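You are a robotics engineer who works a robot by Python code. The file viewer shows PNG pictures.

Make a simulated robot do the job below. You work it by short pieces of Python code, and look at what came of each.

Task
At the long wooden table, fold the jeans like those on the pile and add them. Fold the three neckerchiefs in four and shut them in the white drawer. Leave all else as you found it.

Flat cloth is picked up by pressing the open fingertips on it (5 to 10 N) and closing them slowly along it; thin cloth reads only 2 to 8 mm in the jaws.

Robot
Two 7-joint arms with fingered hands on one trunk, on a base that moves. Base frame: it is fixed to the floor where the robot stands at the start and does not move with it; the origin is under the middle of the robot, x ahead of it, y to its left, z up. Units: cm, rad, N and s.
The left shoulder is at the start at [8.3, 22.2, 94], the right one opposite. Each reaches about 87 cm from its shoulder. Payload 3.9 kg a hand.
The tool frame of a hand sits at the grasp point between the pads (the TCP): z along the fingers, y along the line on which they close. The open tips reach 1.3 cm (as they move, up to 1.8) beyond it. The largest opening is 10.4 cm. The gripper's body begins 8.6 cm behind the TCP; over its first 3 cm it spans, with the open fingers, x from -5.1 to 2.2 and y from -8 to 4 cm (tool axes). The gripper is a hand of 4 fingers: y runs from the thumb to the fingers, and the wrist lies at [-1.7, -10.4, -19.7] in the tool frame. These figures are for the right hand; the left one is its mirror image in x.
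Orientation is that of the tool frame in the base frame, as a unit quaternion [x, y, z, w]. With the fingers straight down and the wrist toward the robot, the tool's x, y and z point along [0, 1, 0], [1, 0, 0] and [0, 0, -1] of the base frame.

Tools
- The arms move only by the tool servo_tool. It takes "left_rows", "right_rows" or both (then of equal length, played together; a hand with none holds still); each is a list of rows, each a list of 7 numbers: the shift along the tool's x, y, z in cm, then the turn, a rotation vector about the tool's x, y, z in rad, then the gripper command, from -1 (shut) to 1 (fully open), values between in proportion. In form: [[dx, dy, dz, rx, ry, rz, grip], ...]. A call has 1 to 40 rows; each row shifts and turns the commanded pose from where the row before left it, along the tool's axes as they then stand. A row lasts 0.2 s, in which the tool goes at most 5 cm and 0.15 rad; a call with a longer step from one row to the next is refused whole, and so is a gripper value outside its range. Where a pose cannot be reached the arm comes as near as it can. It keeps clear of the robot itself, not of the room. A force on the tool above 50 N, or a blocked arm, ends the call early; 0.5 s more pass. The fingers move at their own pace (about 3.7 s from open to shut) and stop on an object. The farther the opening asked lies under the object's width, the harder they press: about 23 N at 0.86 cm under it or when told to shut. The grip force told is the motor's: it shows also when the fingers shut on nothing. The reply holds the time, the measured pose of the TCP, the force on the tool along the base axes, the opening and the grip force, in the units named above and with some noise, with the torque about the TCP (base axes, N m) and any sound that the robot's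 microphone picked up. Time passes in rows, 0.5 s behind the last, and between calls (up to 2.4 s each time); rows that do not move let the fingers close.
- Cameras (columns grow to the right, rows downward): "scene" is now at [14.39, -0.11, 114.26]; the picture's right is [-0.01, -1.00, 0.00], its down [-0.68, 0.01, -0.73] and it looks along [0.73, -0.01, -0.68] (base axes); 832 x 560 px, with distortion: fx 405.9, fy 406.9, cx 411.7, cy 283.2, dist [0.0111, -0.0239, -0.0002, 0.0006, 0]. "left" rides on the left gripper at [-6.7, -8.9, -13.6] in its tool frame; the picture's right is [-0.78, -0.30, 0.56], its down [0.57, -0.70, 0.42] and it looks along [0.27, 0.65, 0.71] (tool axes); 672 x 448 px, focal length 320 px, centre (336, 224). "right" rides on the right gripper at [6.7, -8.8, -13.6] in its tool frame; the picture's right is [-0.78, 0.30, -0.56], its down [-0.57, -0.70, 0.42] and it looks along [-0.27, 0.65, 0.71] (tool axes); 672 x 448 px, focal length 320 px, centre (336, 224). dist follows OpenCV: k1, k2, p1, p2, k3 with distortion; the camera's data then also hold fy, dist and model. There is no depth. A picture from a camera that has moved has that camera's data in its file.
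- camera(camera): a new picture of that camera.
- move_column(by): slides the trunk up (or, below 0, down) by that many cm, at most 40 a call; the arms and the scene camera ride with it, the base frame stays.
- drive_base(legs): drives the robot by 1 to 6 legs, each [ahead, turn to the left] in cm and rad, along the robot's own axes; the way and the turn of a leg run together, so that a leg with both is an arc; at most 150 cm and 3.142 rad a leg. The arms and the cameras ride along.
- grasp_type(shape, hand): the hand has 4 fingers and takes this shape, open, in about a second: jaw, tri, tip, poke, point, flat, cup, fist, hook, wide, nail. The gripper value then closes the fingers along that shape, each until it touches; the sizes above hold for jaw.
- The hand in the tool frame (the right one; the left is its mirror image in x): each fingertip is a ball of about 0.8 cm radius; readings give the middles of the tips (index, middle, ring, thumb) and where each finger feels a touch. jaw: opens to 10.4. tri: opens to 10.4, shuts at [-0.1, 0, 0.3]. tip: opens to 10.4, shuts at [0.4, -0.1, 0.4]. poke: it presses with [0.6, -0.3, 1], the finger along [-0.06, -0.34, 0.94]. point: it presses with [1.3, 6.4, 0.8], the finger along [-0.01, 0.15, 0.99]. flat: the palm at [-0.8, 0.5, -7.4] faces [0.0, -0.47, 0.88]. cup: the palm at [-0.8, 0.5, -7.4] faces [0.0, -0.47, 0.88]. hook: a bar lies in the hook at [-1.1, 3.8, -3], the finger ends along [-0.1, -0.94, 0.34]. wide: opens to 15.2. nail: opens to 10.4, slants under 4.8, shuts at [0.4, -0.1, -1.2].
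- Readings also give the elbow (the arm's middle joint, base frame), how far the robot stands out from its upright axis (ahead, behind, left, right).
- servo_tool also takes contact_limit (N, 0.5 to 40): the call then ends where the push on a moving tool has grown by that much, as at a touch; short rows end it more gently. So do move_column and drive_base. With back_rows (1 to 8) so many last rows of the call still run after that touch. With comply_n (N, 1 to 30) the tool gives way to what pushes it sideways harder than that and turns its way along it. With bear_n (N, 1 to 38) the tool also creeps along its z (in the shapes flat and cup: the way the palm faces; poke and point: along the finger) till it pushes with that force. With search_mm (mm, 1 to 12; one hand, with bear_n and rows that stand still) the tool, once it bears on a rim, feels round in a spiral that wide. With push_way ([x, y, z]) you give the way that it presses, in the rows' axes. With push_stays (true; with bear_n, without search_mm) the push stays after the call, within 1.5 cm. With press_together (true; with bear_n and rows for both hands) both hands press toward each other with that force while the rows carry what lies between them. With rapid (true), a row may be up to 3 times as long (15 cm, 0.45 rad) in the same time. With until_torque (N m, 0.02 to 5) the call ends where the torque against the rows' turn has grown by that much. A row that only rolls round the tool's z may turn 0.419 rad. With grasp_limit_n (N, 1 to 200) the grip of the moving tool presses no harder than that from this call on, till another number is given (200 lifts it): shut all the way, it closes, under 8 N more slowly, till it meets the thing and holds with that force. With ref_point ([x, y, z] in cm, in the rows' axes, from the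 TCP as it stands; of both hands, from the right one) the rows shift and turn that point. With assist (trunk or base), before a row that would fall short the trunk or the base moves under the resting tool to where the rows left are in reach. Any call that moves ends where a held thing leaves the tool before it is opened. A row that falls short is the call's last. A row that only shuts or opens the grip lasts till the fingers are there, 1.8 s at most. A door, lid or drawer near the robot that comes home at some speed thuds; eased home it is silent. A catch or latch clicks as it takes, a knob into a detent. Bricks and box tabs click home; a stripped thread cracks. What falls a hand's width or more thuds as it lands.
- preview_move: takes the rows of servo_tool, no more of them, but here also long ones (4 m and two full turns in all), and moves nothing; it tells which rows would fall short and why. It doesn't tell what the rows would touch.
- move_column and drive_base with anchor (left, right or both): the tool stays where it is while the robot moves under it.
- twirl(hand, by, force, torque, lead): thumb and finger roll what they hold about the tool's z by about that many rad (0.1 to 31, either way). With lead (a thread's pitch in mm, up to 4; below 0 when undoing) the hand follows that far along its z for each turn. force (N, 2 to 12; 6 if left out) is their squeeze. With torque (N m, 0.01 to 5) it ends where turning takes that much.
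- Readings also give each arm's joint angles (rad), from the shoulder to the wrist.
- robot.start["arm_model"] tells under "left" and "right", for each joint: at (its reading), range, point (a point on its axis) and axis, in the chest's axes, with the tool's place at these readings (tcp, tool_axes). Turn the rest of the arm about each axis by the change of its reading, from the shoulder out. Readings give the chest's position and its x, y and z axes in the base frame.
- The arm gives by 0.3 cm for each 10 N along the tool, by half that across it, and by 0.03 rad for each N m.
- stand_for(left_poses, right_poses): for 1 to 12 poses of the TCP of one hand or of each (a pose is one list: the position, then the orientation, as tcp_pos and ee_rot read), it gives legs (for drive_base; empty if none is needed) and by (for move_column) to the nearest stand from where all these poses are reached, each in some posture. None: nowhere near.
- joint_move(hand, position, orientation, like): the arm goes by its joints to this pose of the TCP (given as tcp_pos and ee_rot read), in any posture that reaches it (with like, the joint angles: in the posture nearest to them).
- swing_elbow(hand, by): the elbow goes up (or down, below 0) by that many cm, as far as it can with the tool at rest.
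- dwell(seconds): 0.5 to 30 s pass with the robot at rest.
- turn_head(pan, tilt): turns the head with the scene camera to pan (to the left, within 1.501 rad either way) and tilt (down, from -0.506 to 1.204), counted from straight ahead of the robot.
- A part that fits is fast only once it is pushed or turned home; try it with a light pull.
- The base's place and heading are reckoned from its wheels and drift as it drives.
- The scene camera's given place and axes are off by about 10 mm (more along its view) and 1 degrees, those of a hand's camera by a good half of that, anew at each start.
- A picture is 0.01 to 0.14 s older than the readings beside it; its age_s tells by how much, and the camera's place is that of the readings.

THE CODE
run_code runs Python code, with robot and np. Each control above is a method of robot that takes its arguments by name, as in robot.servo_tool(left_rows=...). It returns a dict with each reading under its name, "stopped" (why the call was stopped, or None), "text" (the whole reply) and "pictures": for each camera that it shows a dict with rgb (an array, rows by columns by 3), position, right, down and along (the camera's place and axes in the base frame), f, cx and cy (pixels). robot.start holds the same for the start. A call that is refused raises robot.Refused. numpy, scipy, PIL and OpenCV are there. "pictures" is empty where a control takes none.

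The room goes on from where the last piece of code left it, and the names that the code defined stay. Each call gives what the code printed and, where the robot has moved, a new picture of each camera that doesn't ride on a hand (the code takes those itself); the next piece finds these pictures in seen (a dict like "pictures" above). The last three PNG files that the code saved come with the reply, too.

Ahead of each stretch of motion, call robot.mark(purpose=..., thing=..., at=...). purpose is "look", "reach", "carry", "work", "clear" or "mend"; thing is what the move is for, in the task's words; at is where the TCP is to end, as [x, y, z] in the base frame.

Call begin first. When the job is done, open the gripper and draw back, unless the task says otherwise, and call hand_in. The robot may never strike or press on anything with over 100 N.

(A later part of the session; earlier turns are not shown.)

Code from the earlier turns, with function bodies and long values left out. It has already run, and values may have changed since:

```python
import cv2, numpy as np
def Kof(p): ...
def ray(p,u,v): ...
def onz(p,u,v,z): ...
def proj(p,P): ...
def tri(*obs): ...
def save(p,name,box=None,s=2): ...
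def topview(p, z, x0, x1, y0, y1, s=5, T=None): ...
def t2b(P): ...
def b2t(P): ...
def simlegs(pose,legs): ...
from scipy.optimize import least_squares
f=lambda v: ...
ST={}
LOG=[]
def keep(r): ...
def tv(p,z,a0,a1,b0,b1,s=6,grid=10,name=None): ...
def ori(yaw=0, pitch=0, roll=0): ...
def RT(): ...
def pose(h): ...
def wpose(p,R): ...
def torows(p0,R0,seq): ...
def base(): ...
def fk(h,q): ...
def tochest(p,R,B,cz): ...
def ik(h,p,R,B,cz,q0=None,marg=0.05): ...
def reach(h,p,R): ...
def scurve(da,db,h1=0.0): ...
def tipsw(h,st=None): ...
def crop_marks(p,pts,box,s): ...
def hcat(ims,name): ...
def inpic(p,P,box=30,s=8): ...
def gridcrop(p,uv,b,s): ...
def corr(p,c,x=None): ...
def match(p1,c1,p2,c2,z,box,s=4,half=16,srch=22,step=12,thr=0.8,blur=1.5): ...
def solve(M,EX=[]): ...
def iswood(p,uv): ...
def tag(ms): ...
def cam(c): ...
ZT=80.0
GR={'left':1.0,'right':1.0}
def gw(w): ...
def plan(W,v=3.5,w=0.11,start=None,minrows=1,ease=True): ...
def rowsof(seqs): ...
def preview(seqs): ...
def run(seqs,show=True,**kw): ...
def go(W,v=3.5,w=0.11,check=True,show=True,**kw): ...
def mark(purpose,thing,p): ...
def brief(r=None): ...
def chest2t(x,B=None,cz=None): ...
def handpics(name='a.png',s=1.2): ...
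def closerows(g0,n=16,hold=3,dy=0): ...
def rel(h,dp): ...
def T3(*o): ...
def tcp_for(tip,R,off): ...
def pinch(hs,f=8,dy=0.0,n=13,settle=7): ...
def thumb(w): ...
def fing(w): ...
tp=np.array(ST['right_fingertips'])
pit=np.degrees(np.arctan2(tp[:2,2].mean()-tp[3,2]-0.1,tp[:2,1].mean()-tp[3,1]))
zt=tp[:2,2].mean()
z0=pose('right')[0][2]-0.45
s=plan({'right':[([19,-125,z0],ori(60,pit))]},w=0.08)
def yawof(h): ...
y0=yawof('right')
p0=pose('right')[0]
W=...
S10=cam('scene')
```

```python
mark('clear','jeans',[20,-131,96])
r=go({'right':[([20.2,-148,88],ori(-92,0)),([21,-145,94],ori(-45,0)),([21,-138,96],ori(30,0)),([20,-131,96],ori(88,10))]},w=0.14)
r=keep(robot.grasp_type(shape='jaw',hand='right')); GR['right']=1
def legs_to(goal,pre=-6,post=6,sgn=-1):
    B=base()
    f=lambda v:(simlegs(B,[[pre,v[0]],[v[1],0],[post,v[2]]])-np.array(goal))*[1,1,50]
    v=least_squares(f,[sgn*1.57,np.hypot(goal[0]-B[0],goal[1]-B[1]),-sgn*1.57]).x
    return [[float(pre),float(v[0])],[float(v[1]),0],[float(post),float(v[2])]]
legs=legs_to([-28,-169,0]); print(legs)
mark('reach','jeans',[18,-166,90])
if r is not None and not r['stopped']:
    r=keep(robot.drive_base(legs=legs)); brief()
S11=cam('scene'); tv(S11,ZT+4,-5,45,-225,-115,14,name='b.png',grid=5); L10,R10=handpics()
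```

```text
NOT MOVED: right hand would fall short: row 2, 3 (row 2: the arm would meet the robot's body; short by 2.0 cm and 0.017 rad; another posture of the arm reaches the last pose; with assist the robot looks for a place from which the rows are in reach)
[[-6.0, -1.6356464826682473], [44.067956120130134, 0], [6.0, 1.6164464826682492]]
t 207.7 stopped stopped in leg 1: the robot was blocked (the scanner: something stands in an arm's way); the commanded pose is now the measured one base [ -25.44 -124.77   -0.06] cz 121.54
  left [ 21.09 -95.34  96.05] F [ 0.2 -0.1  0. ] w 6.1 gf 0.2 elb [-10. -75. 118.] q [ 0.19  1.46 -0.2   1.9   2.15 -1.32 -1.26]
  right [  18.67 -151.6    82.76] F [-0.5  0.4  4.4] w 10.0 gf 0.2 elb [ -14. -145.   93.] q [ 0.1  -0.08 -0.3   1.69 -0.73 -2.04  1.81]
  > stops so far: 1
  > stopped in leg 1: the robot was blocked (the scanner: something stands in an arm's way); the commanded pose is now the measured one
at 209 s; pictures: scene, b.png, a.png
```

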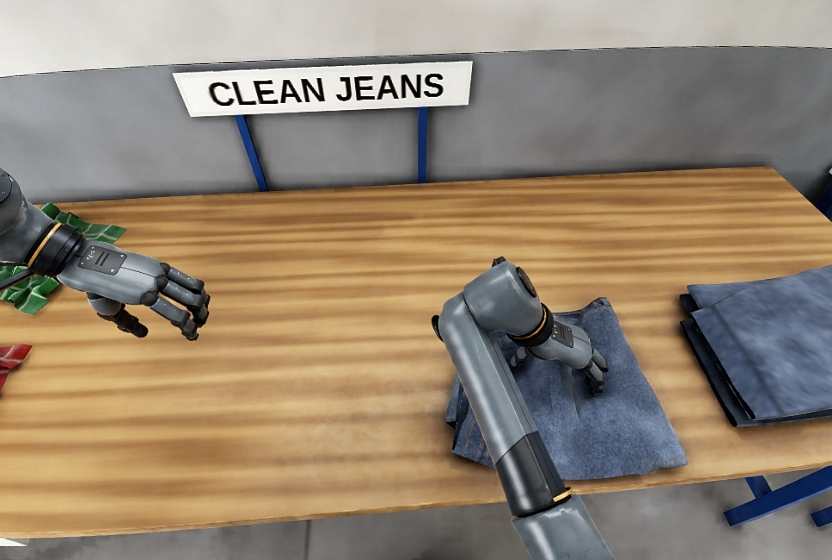

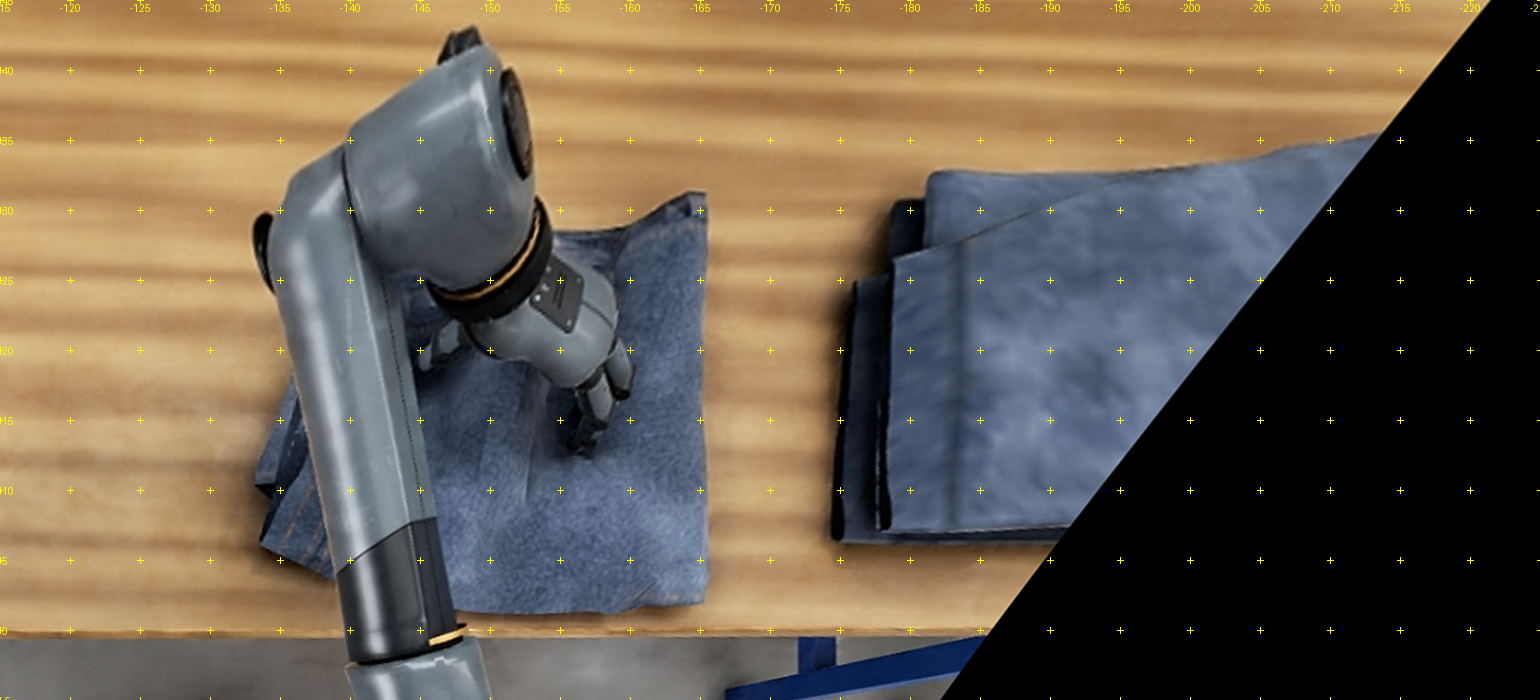

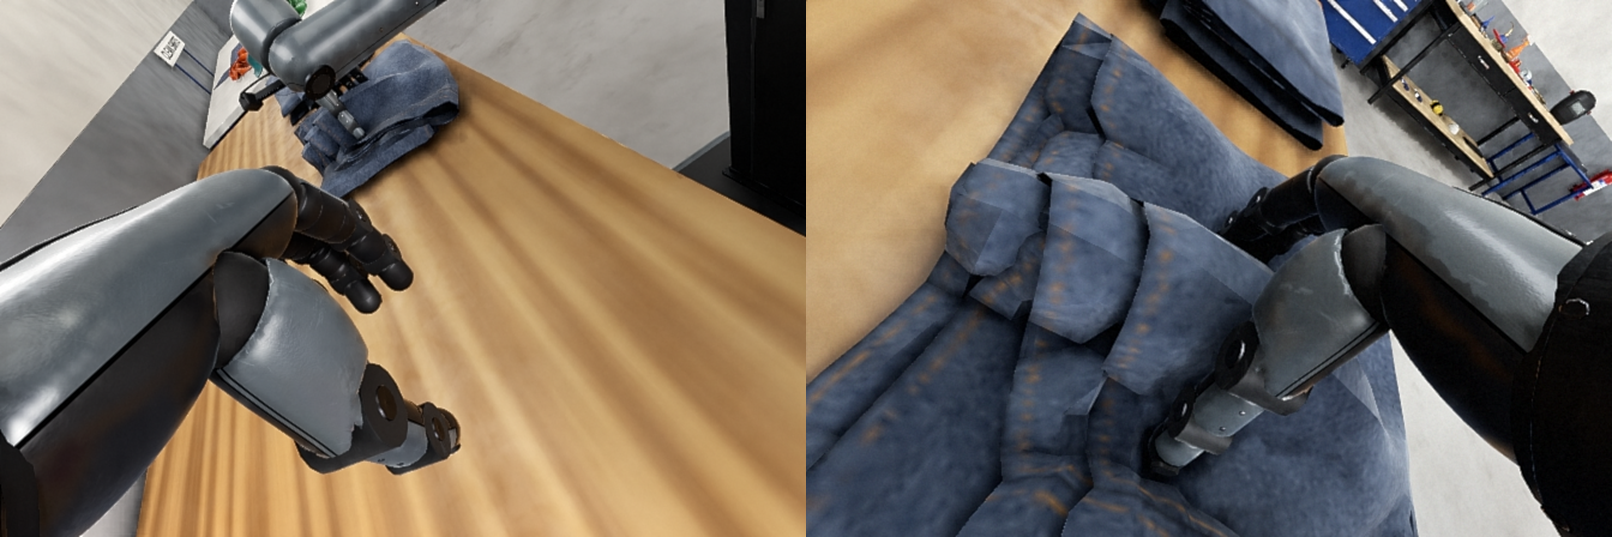

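```python
for t in LOG[-2:]: print('\n'.join(l for l in t.split('\n') if l.startswith(('right_c','right_tcp','right_touch','stop','time','sound'))),'\n--')
class NotMoved(Exception): pass
def go(W,v=3.5,w=0.11,check=True,show=True,allow_stop=False,**kw):
    s=plan(W,v,w)
    if check:
        t=preview(s)
        if 'fall short' in t: raise NotMoved(t)
    r=run(s,show,**kw)
    if r['stopped'] and not (allow_stop or 'contact_limit' in kw): raise NotMoved('STOPPED: '+str(r['stopped']))
    return r
p0,R0_=pose('right'); print(p0,yawof('right'))
for W in ({'right':[(p0+[0.5,-0.5,3],ori(-92,3)),(p0+[2,-3,9],ori(-65,5)),([22,-150,96],ori(0,0)),([21,-133,96],ori(85,10))]},{'right':[(p0+[0.5,0,3],ori(-95,6)),(p0+[2,-2,9],ori(-75,15)),([22,-150,96],ori(0,0)),([21,-133,96],ori(85,10))]}):
    print(preview(plan(W,w=0.14)))
```

```text
time: 203.9
right_tcp_pos: [125.41, -95.09, 81.52]
right_contact_force: [2.0, -0.4, 32.4] 
--
time: 207.7
right_tcp_pos: [125.2, -98.44, 82.76]
right_contact_force: [-0.6, 0.2, 4.4]
stops so far: 1
stopped in leg 1: the robot was blocked (the scanner: something stands in an arm's way); the commanded pose is now the measured one 
--
[  18.67 -151.6    82.76] -101.72579947072522
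every row is in reach
every row is in reach
at 211 s; pictures: scene
```

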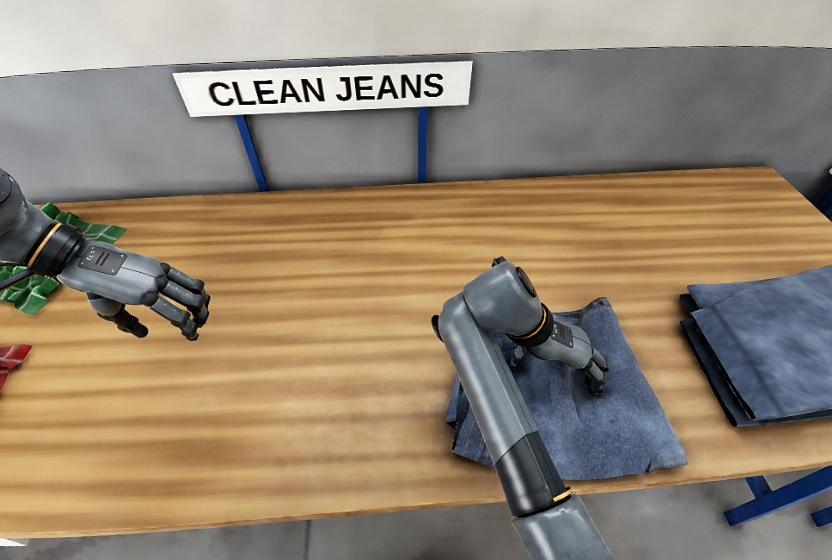

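```python
mark('clear','jeans',[21,-133,96])
r=go({'right':[(p0+[0.3,-0.3,4],ori(-96,3)),(p0+[2,-3,10],ori(-65,5)),([22,-150,96],ori(0,0)),([20,-133,96],ori(82,10))]},w=0.14)
S11=cam('scene'); tv(S11,ZT+4,-5,45,-200,-120,18,name='c.png',grid=5)
legs=legs_to([-28,-169,0]); print(legs)
mark('reach','jeans',[18,-170,96])
r=keep(robot.drive_base(legs=legs)); brief()
S11=cam('scene'); tv(S11,ZT+4,-5,45,-225,-115,14,name='b.png',grid=5); L10,R10=handpics()
```

```text
t 216.7 stopped None base [ -25.44 -124.77   -0.06] cz 121.47
  left [ 21.13 -95.37  96.  ] F [ 0.   0.3 -0.1] w 6.1 gf 0.1 elb [-10. -75. 118.] q [ 0.19  1.46 -0.2   1.9   2.15 -1.32 -1.26]
  right [  20.15 -133.09   95.78] F [ 0.2 -0.1 -0.6] w 10.12 gf 0.0 elb [  -9. -158.   96.] q [ 0.29  0.38 -0.25  2.15  1.18 -1.63 -0.62]
  > right joints allow a turn about the tool's z of: [2.094, -2.967]
  > stops so far: 1
[[-6.0, -1.573485194350571], [44.44470250386153, 0], [6.0, 1.630285194350571]]
t 227.3 stopped None base [ -26.05 -168.35    0.01] cz 121.46
  left [  18.68 -135.82   96.02] F [ 0.   0.  -0.1] w 6.1 gf 0.1 elb [ -14. -117.  118.] q [ 0.19  1.46 -0.2   1.9   2.15 -1.32 -1.26]
  right [  20.16 -173.49   95.83] F [ 0.5 -0.3 -0.3] w 10.12 gf 0.1 elb [  -7. -200.   96.] q [ 0.29  0.38 -0.25  2.15  1.18 -1.63 -0.62]
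  > stops so far: 1
at 227 s; pictures: scene, c.png, b.png, a.png
```

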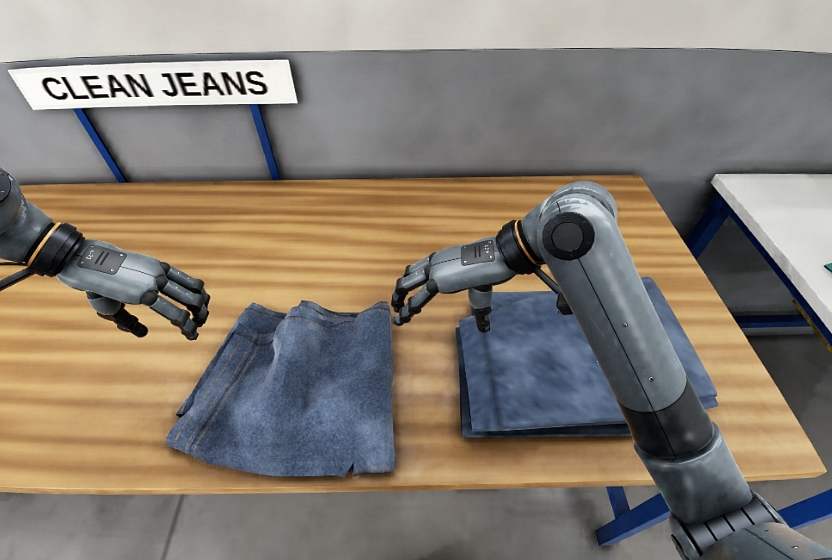

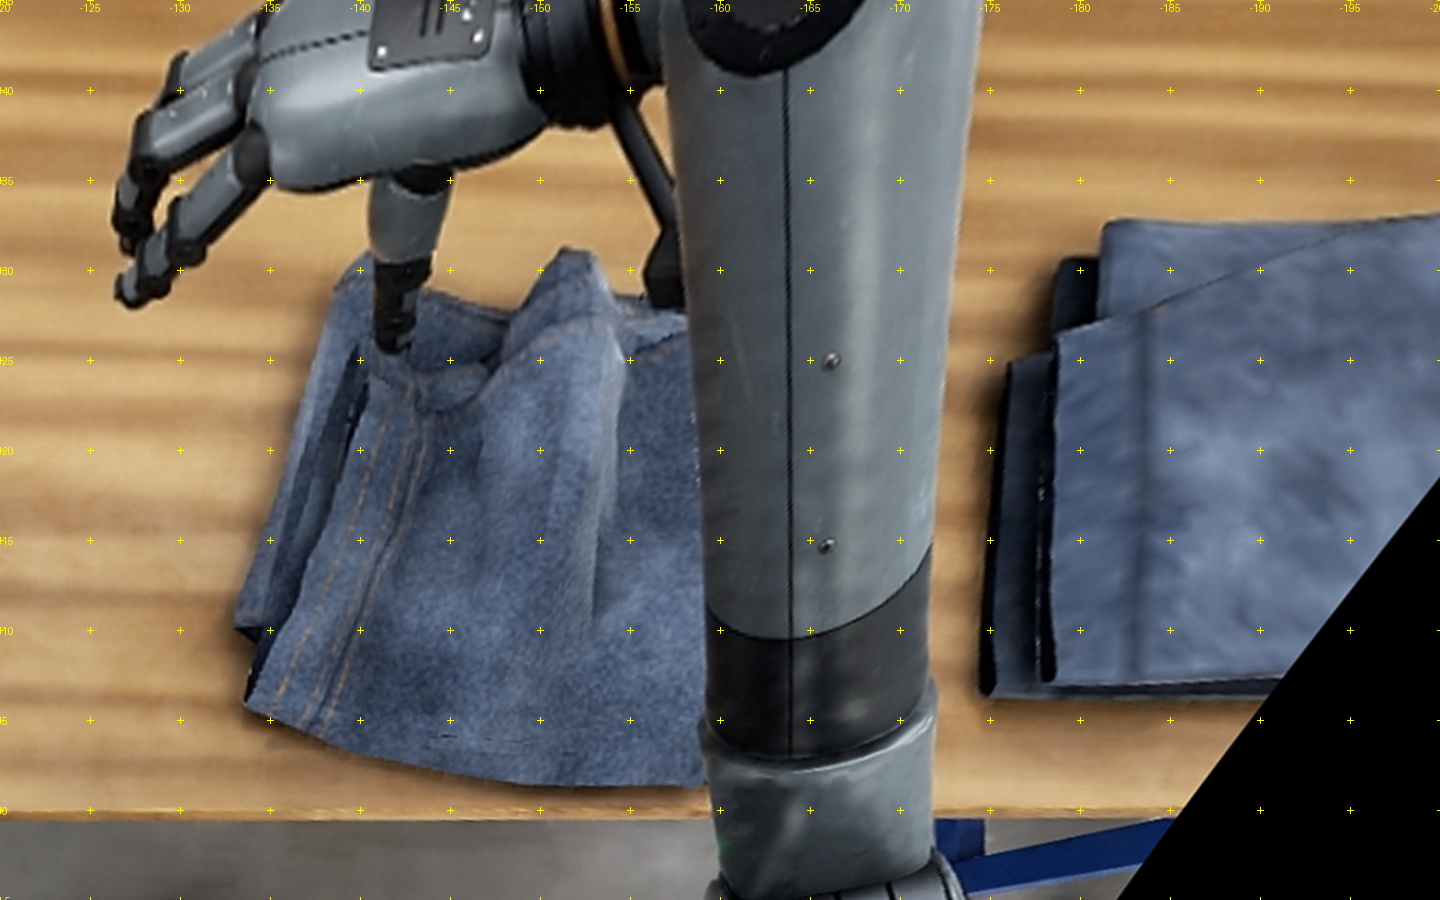

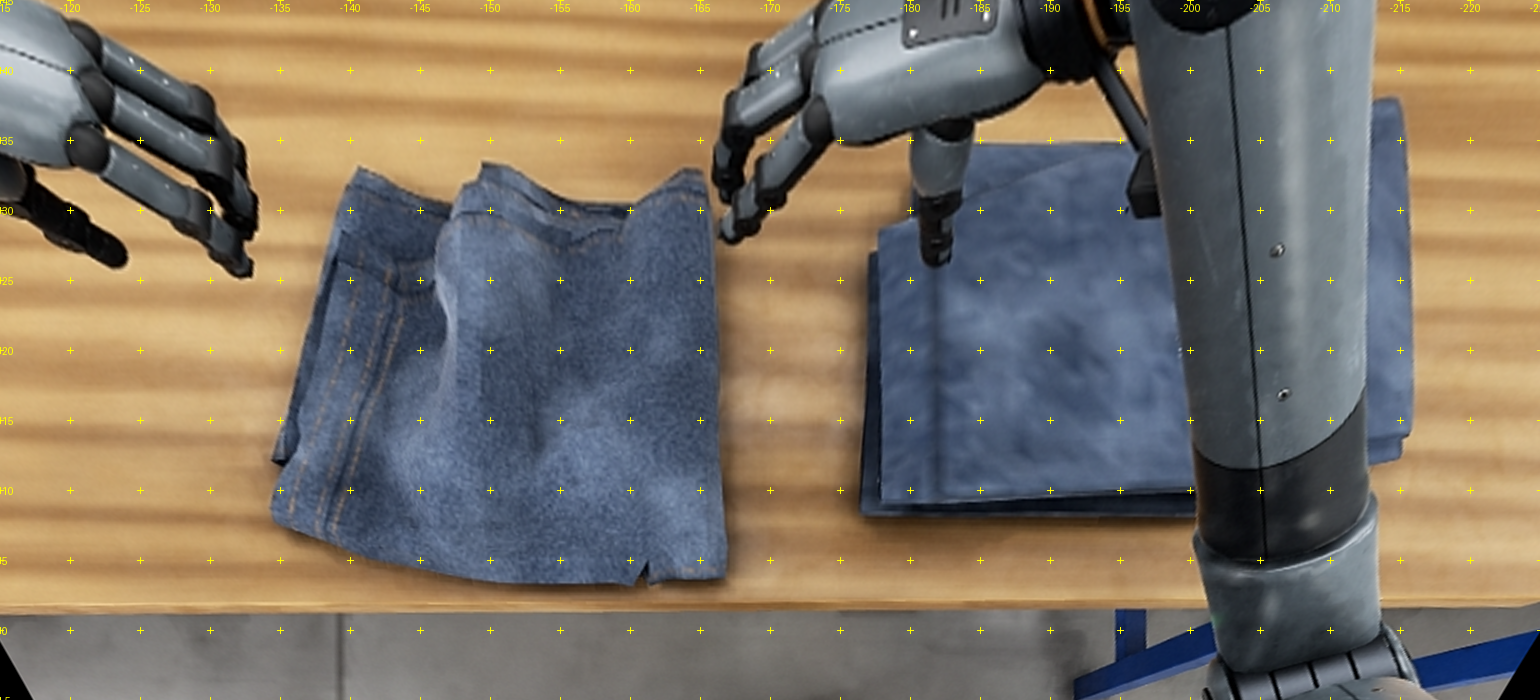

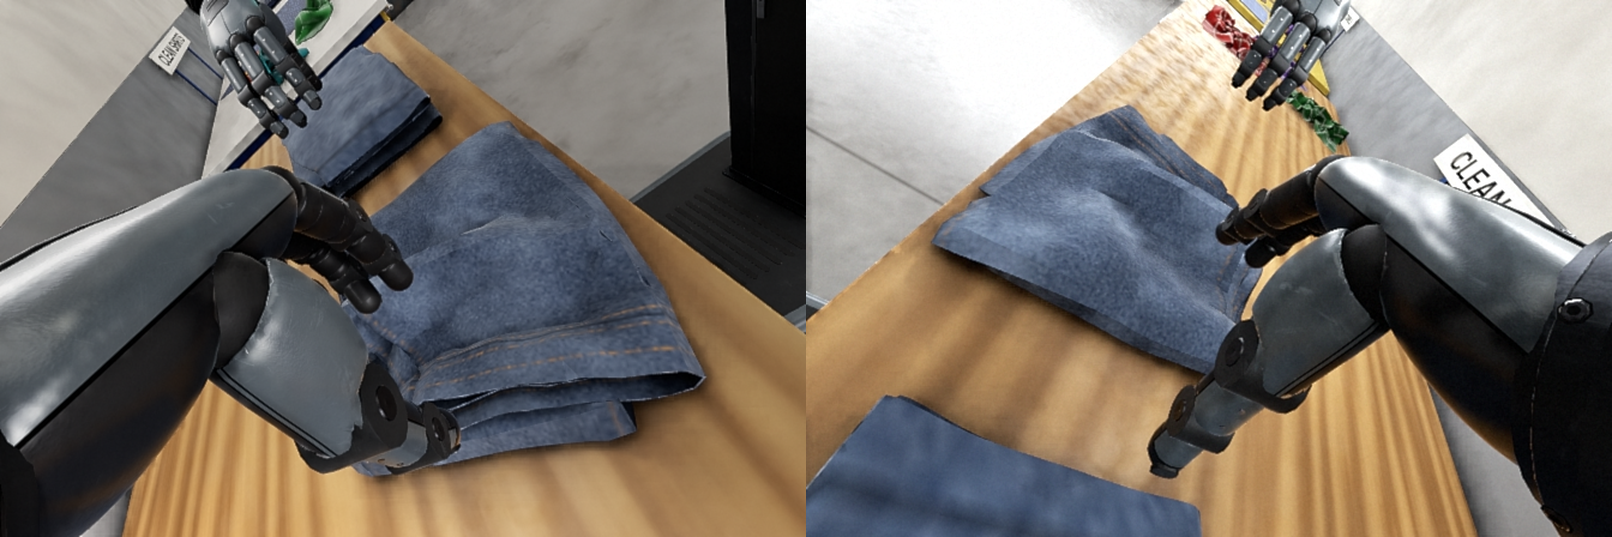

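```python
hcat([tv(L10,81.2,0,38,-152,-125,22,grid=5),tv(R10,81.2,0,38,-185,-150,22,grid=5)],'a.png')
print('pile near-left top',T3((S11,473,430),(L10,430/1.2,97/1.2)))
print('pile near-left top R',T3((S11,473,430),(R10,(887-806)/1.2,397/1.2)))
print('inner fold near corner',T3((S11,178,413),(L10,633/1.2,420/1.2)))
print('waist near corner',T3((S11,167,440),(L10,703/1.2,378/1.2)))
print('right fold near corner',T3((S11,394,471),(R10,(934-806)/1.2,240/1.2)))
save(S11,'b.png',box=(430,260,740,460),s=5)
```

```text
pile near-left top (array([   9.1 , -178.07,   84.13]), [0.03, 0.03])
pile near-left top R (array([   9.11, -177.97,   84.37]), [0.1, 0.1])
inner fold near corner (array([  13.06, -133.23,   81.72]), [0.24, 0.24])
waist near corner (array([   8.7 , -133.36,   82.26]), [0.3, 0.3])
right fold near corner (array([   4.51, -166.76,   81.53]), [0.01, 0.01])
at 227 s; pictures: a.png, b.png
```

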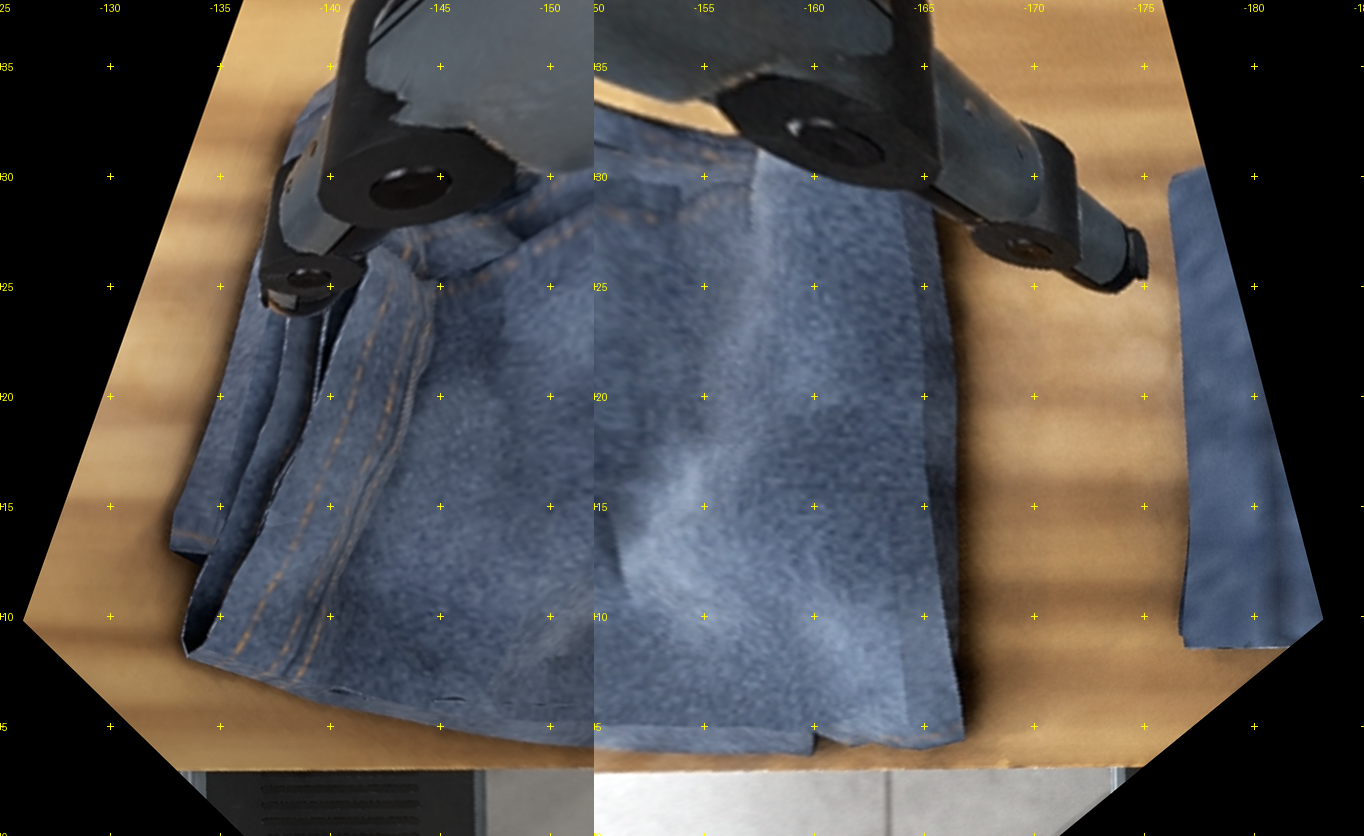

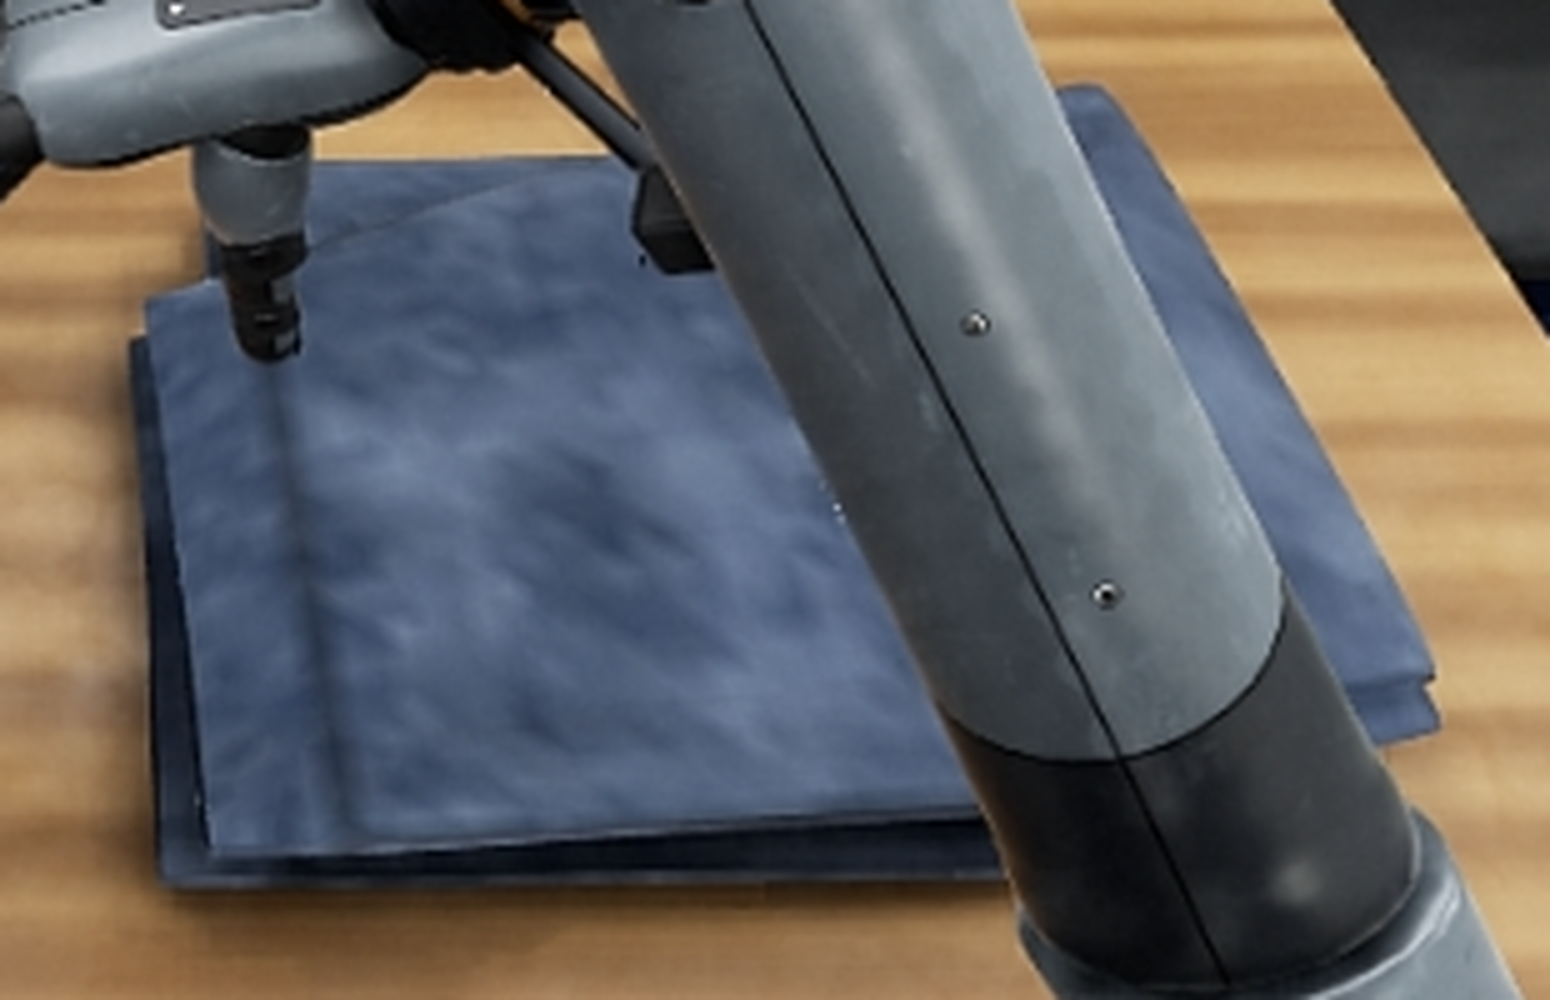

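```python
wl,wr=6.3,5.2
RL=ori(-104,14); RR=ori(92,16)
tl=np.array([20.6,-133.7,81.7]); tr_=np.array([18.6,-168.1,82.0])
pl=tcp_for(tl,RL,thumb(wl)); pr=tcp_for(tr_,RR,thumb(wr))
W={'left':[(pl+[0,0,6],RL,gw(wl)),(pl,)],'right':[(pr+[0,0,6],RR,gw(wr)),(pr,)]}
W2={'left':W['left']+[([19.5,-139,82],ori(-104,25)),([20,-137,90],ori(-92,35)),([23,-183,90],),([23,-183,86],)],'right':W['right']+[([18.5,-163,82],ori(92,22)),([18.5,-163,90],ori(92,35)),([23,-210,90],),([23,-210,86],)]}
print(preview(plan(W2)))
mark('reach','jeans',pr)
r=go(W,v=[3,1.8])
r=keep(robot.servo_tool(left_rows=[[0,0,0,0,0,0,GR['left']]]*7,right_rows=[[0,0,0,0,0,0,GR['right']]]*7,bear_n=6)); brief()
print(b2t(tipsw('left')),b2t(tipsw('right')))
L10,R10=handpics()
```

```text
every row is in reach
t 230.5 stopped None base [ -26.05 -168.35    0.01] cz 121.48
  left [  19.66 -137.41   82.9 ] F [-0.1  0.1  0.4] w 6.22 gf 0.0 elb [  -9. -122.  109.] q [ 0.34  1.07 -0.43  1.52  2.01 -1.52 -1.64]
  right [  18.51 -164.84   83.25] F [ 0.5 -0.3  0.3] w 5.1 gf 0.1 elb [ -10. -197.   94.] q [ 0.2   0.28 -0.49  1.89  1.1  -1.33 -0.92]
  > left joints allow a turn about the tool's z of: [1.745, -1.222]
  > right joints allow a turn about the tool's z of: [1.222, -2.967]
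  > stops so far: 1
t 232.4 stopped None base [ -26.05 -168.35    0.01] cz 121.48
  left [  19.6  -137.65   81.98] F [0.2 1.6 3.8] w 6.3 gf 0.0 elb [  -9. -122.  108.] q [ 0.34  1.05 -0.44  1.5   1.99 -1.51 -1.66]
  right [  18.5  -164.57   82.17] F [ 0.5 -1.2  2.1] w 5.15 gf 0.1 elb [ -10. -197.   94.] q [ 0.2   0.27 -0.5   1.86  1.09 -1.31 -0.94]
  > left_mean force: [-0.07, 0.78, 1.82]
  > left_touch: [-, -, -, [-0.4, -4.56, 1.31]]
  > right_mean force: [0.64, -0.39, 1.21]
  > left joints allow a turn about the tool's z of: [1.745, -1.222]
  > right joints allow a turn about the tool's z of: [1.222, -2.967]
  > stops so far: 1
[[  17.6  -141.17   82.58]
 [  19.67 -141.72   82.53]
 [  21.85 -142.12   82.77]
 [  20.6  -133.93   80.66]] [[  17.44 -161.34   82.81]
 [  19.48 -161.18   82.73]
 [  21.62 -161.15   83.09]
 [  18.5  -167.75   80.9 ]]
at 233 s; pictures: scene, a.png
```

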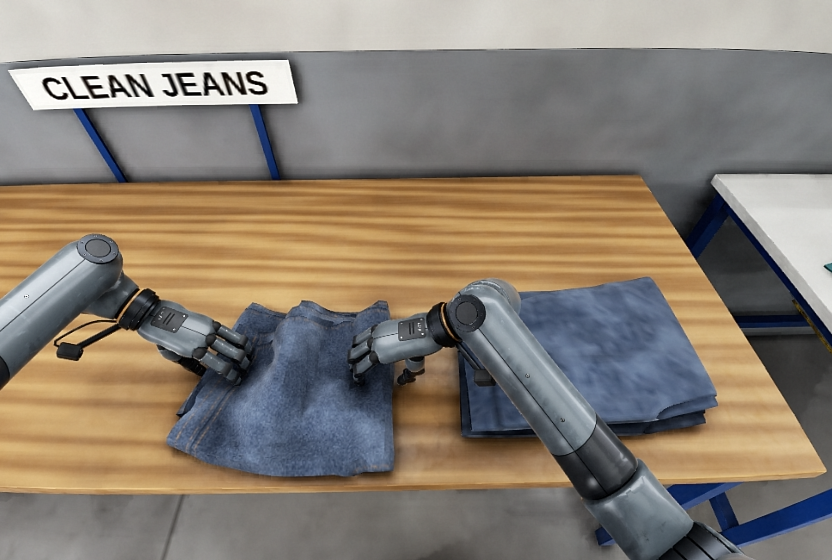

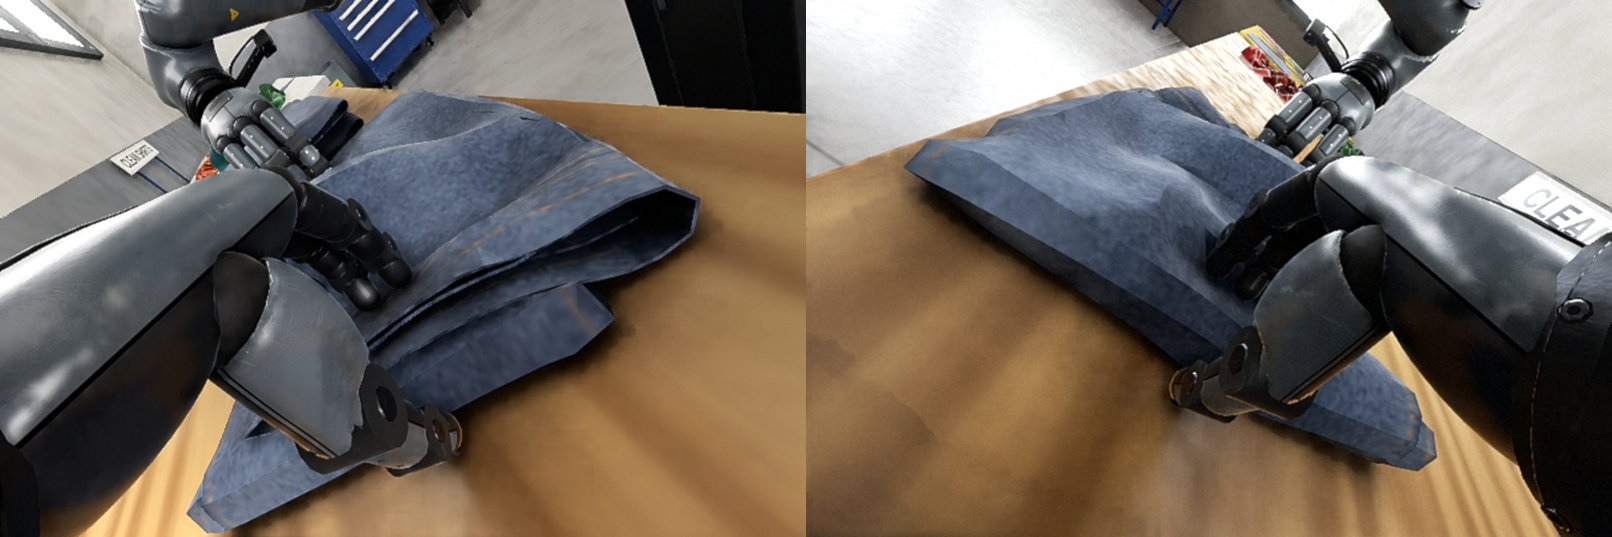

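```python
def scoop(h,w0,yaw,p0,p1,n=18,wend=1.8,dzf=-0.2):
    T=b2t(tipsw(h)); F=T[:2].mean(0); zt=T[3,2]-0.1; hgt=F[2]+dzf-zt; seq=[]
    for i in range(1,n+1):
        w=w0+(wend-w0)*i/n; d=w+1.63
        pt=min(p1,max(p0-1,np.degrees(np.arcsin(min(1,(hgt+0.1)/d))))); R=ori(yaw,pt)
        p=F-R.apply(fing(w)); p[2]=zt-R.apply(thumb(w))[2]; seq.append((p,R,gw(w)))
    for g in (gw(1.2),gw(0.6),-1,-1,-1): seq.append((p,R,g))
    return seq
s={'left':scoop('left',wl,-104,14,26),'right':scoop('right',wr,92,16,24)}
print(preview(s))
r=run(s)
print(b2t(tipsw('left')),b2t(tipsw('right')))
L10,R10=handpics()
```

```text
every row is in reach
t 240.3 stopped None base [ -26.05 -168.35    0.01] cz 121.48
  left [  19.04 -139.7    81.9 ] F [0.4 3.9 9.3] w 2.1 gf 23.0 elb [  -8. -124.  106.] q [ 0.35  0.96 -0.4   1.35  2.11 -1.61 -1.74]
  right [  18.47 -162.99   82.1 ] F [-0.1 -2.2  8.3] w 1.75 gf 22.9 elb [ -11. -196.   94.] q [ 0.17  0.24 -0.47  1.82  1.2  -1.25 -1.05]
  > left_mean force: [-1.04, 3.92, 9.24]
  > right_mean force: [1.07, -2.3, 8.2]
  > left joints allow a turn about the tool's z of: [1.571, -1.396]
  > right joints allow a turn about the tool's z of: [1.047, -2.967]
  > stops so far: 1
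[[  17.91 -141.33   82.42]
 [  19.64 -141.78   82.4 ]
 [  21.8  -141.71   82.48]
 [  19.5  -138.4    81.04]] [[  17.64 -161.49   82.42]
 [  19.49 -161.31   82.58]
 [  21.55 -161.52   82.55]
 [  18.46 -163.74   81.79]]
at 240 s; pictures: scene, a.png
```

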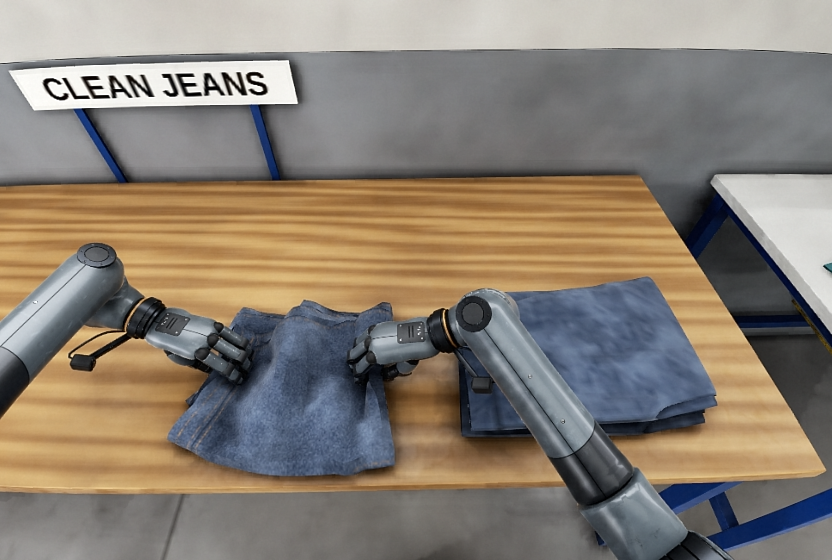

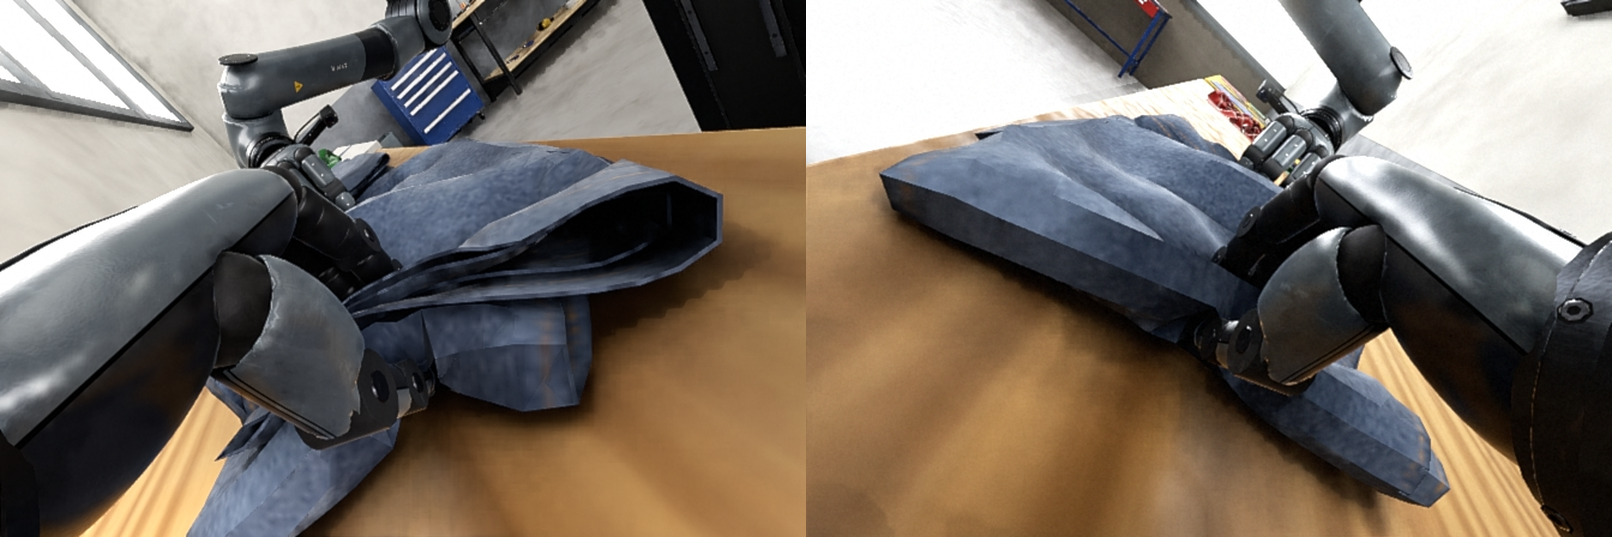

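```python
mark('carry','jeans',[23,-210,87])
r=go({'left':[([19.0,-138.5,83.5],ori(-98,32)),([19.0,-137.3,87.5],ori(-92,42))],'right':[([18.7,-163.1,83.7],ori(92,30)),([19.0,-163.4,87.7],ori(91,42))]},v=1.3,w=0.06)
L10,R10=handpics(); S11=cam('scene'); save(S11,'b.png',box=(120,260,480,500),s=4)
```

```text
t 242.7 stopped None base [ -26.05 -168.35    0.01] cz 121.47
  left [  19.07 -137.38   86.99] F [ 0.1 -2.1 -2.8] w 1.85 gf 22.9 elb [ -11. -123.  106.] q [ 0.23  0.98 -0.21  1.28  2.38 -1.66 -1.7 ]
  right [  19.18 -163.32   87.2 ] F [ 0.4  1.6 -3. ] w 1.3 gf 23.1 elb [ -12. -196.   94.] q [ 0.13  0.25 -0.32  1.82  1.54 -1.23 -1.18]
  > left joints allow a turn about the tool's z of: [1.571, -1.571]
  > right joints allow a turn about the tool's z of: [1.222, -2.618]
  > stops so far: 1
at 243 s; pictures: scene, a.png, b.png
```

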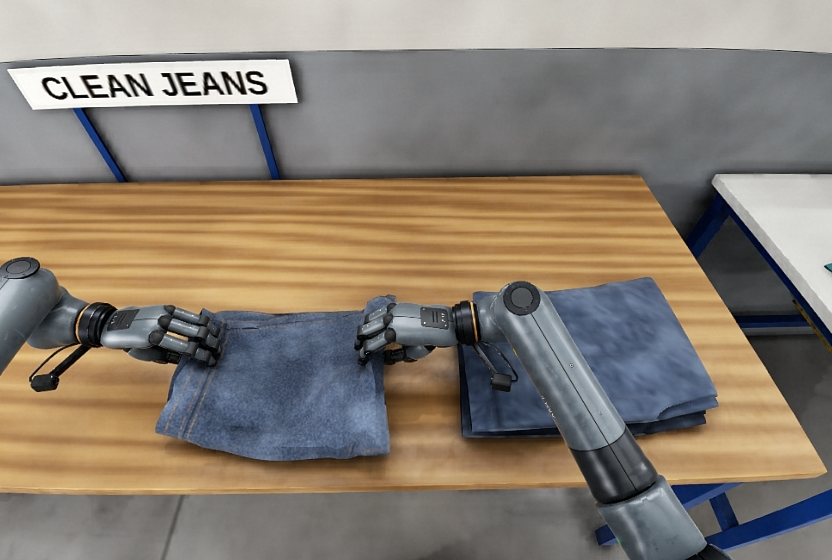

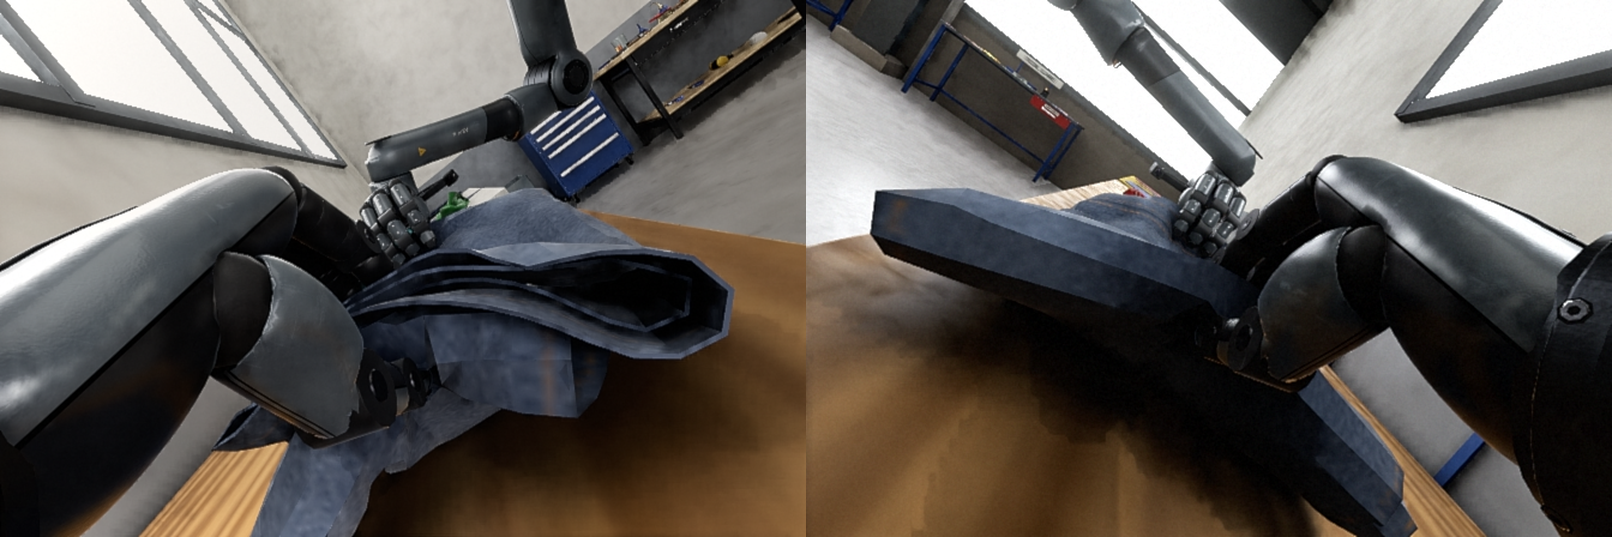

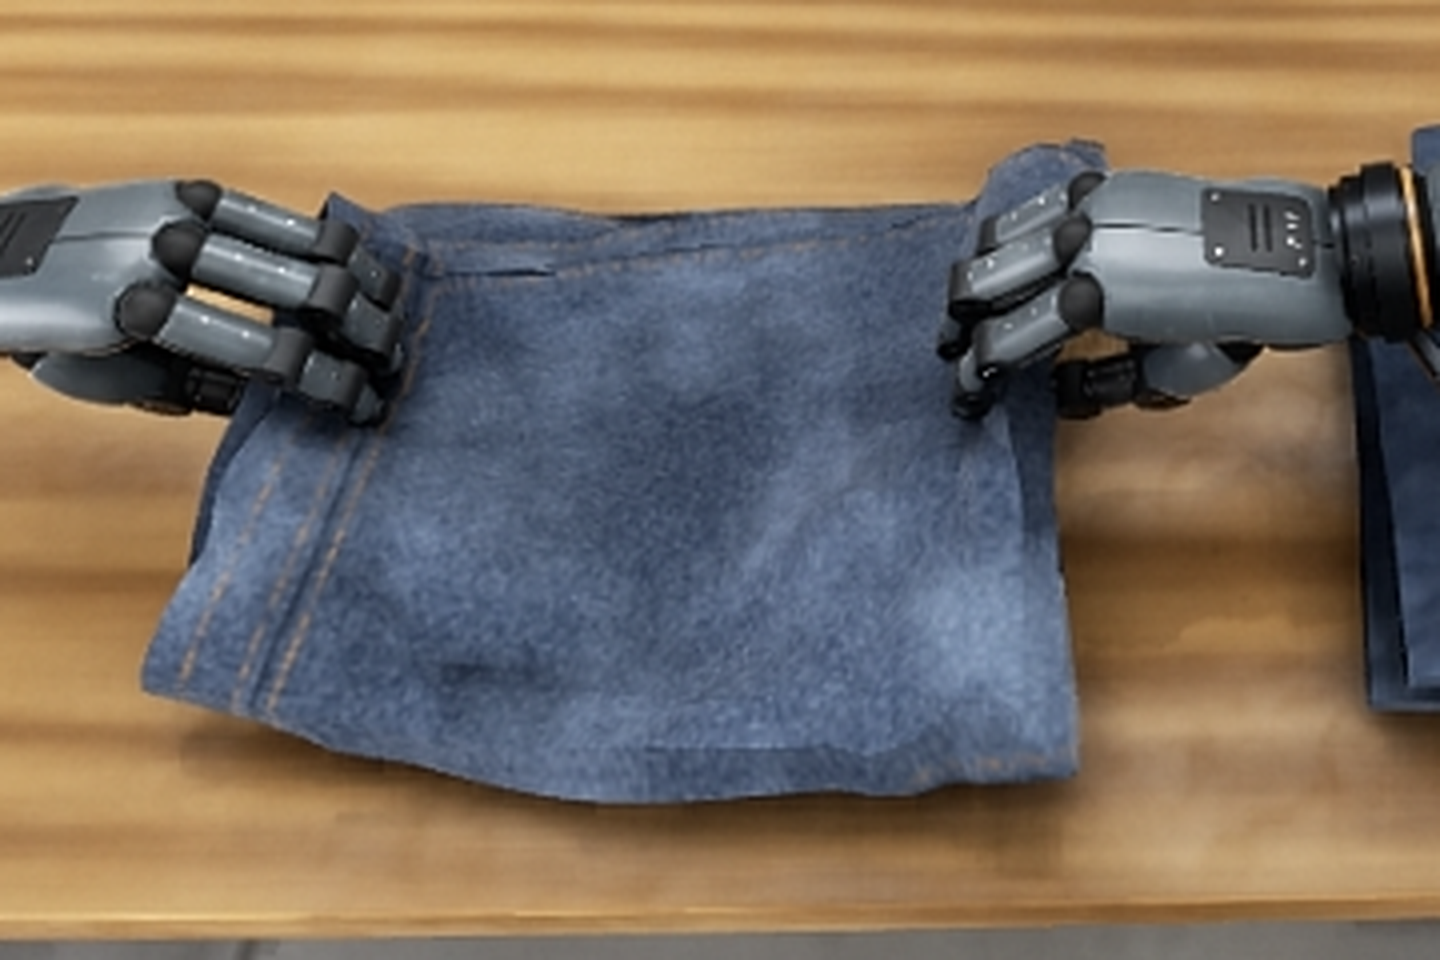

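```python
r=go({'left':[([19.5,-140,93],ori(-91,42)),([21,-178,94],ori(-90,40)),([21.2,-183.8,90],ori(-90,36))],'right':[([20,-166.2,93.2],ori(91,42)),([23.5,-204.3,94.2],ori(90,40)),([23.8,-210.1,90.2],ori(90,36))]},v=[1.8,2.8,1.6])
L10,R10=handpics(); S11=cam('scene'); tv(S11,86,-5,45,-230,-165,20,name='b.png',grid=5)
```

```text
t 248.9 stopped None base [ -26.05 -168.35    0.01] cz 121.42
  left [  21.41 -183.7    90.24] F [0.2 2.1 0.5] w 1.52 gf 22.5 elb [   1. -136.  103.] q [ 0.68  0.52 -0.94  1.74  1.72 -0.62 -0.91]
  right [  23.92 -209.94   90.27] F [-0.3  2.5 -1.6] w 1.02 gf 22.9 elb [  -3. -212.  109.] q [ 0.53  0.92 -0.01  0.78  2.05 -1.99 -1.74]
  > left joints allow a turn about the tool's z of: [2.793, -0.175]
  > right joints allow a turn about the tool's z of: [4.887, 0.0]
  > stops so far: 1
at 250 s; pictures: scene, a.png, b.png
```

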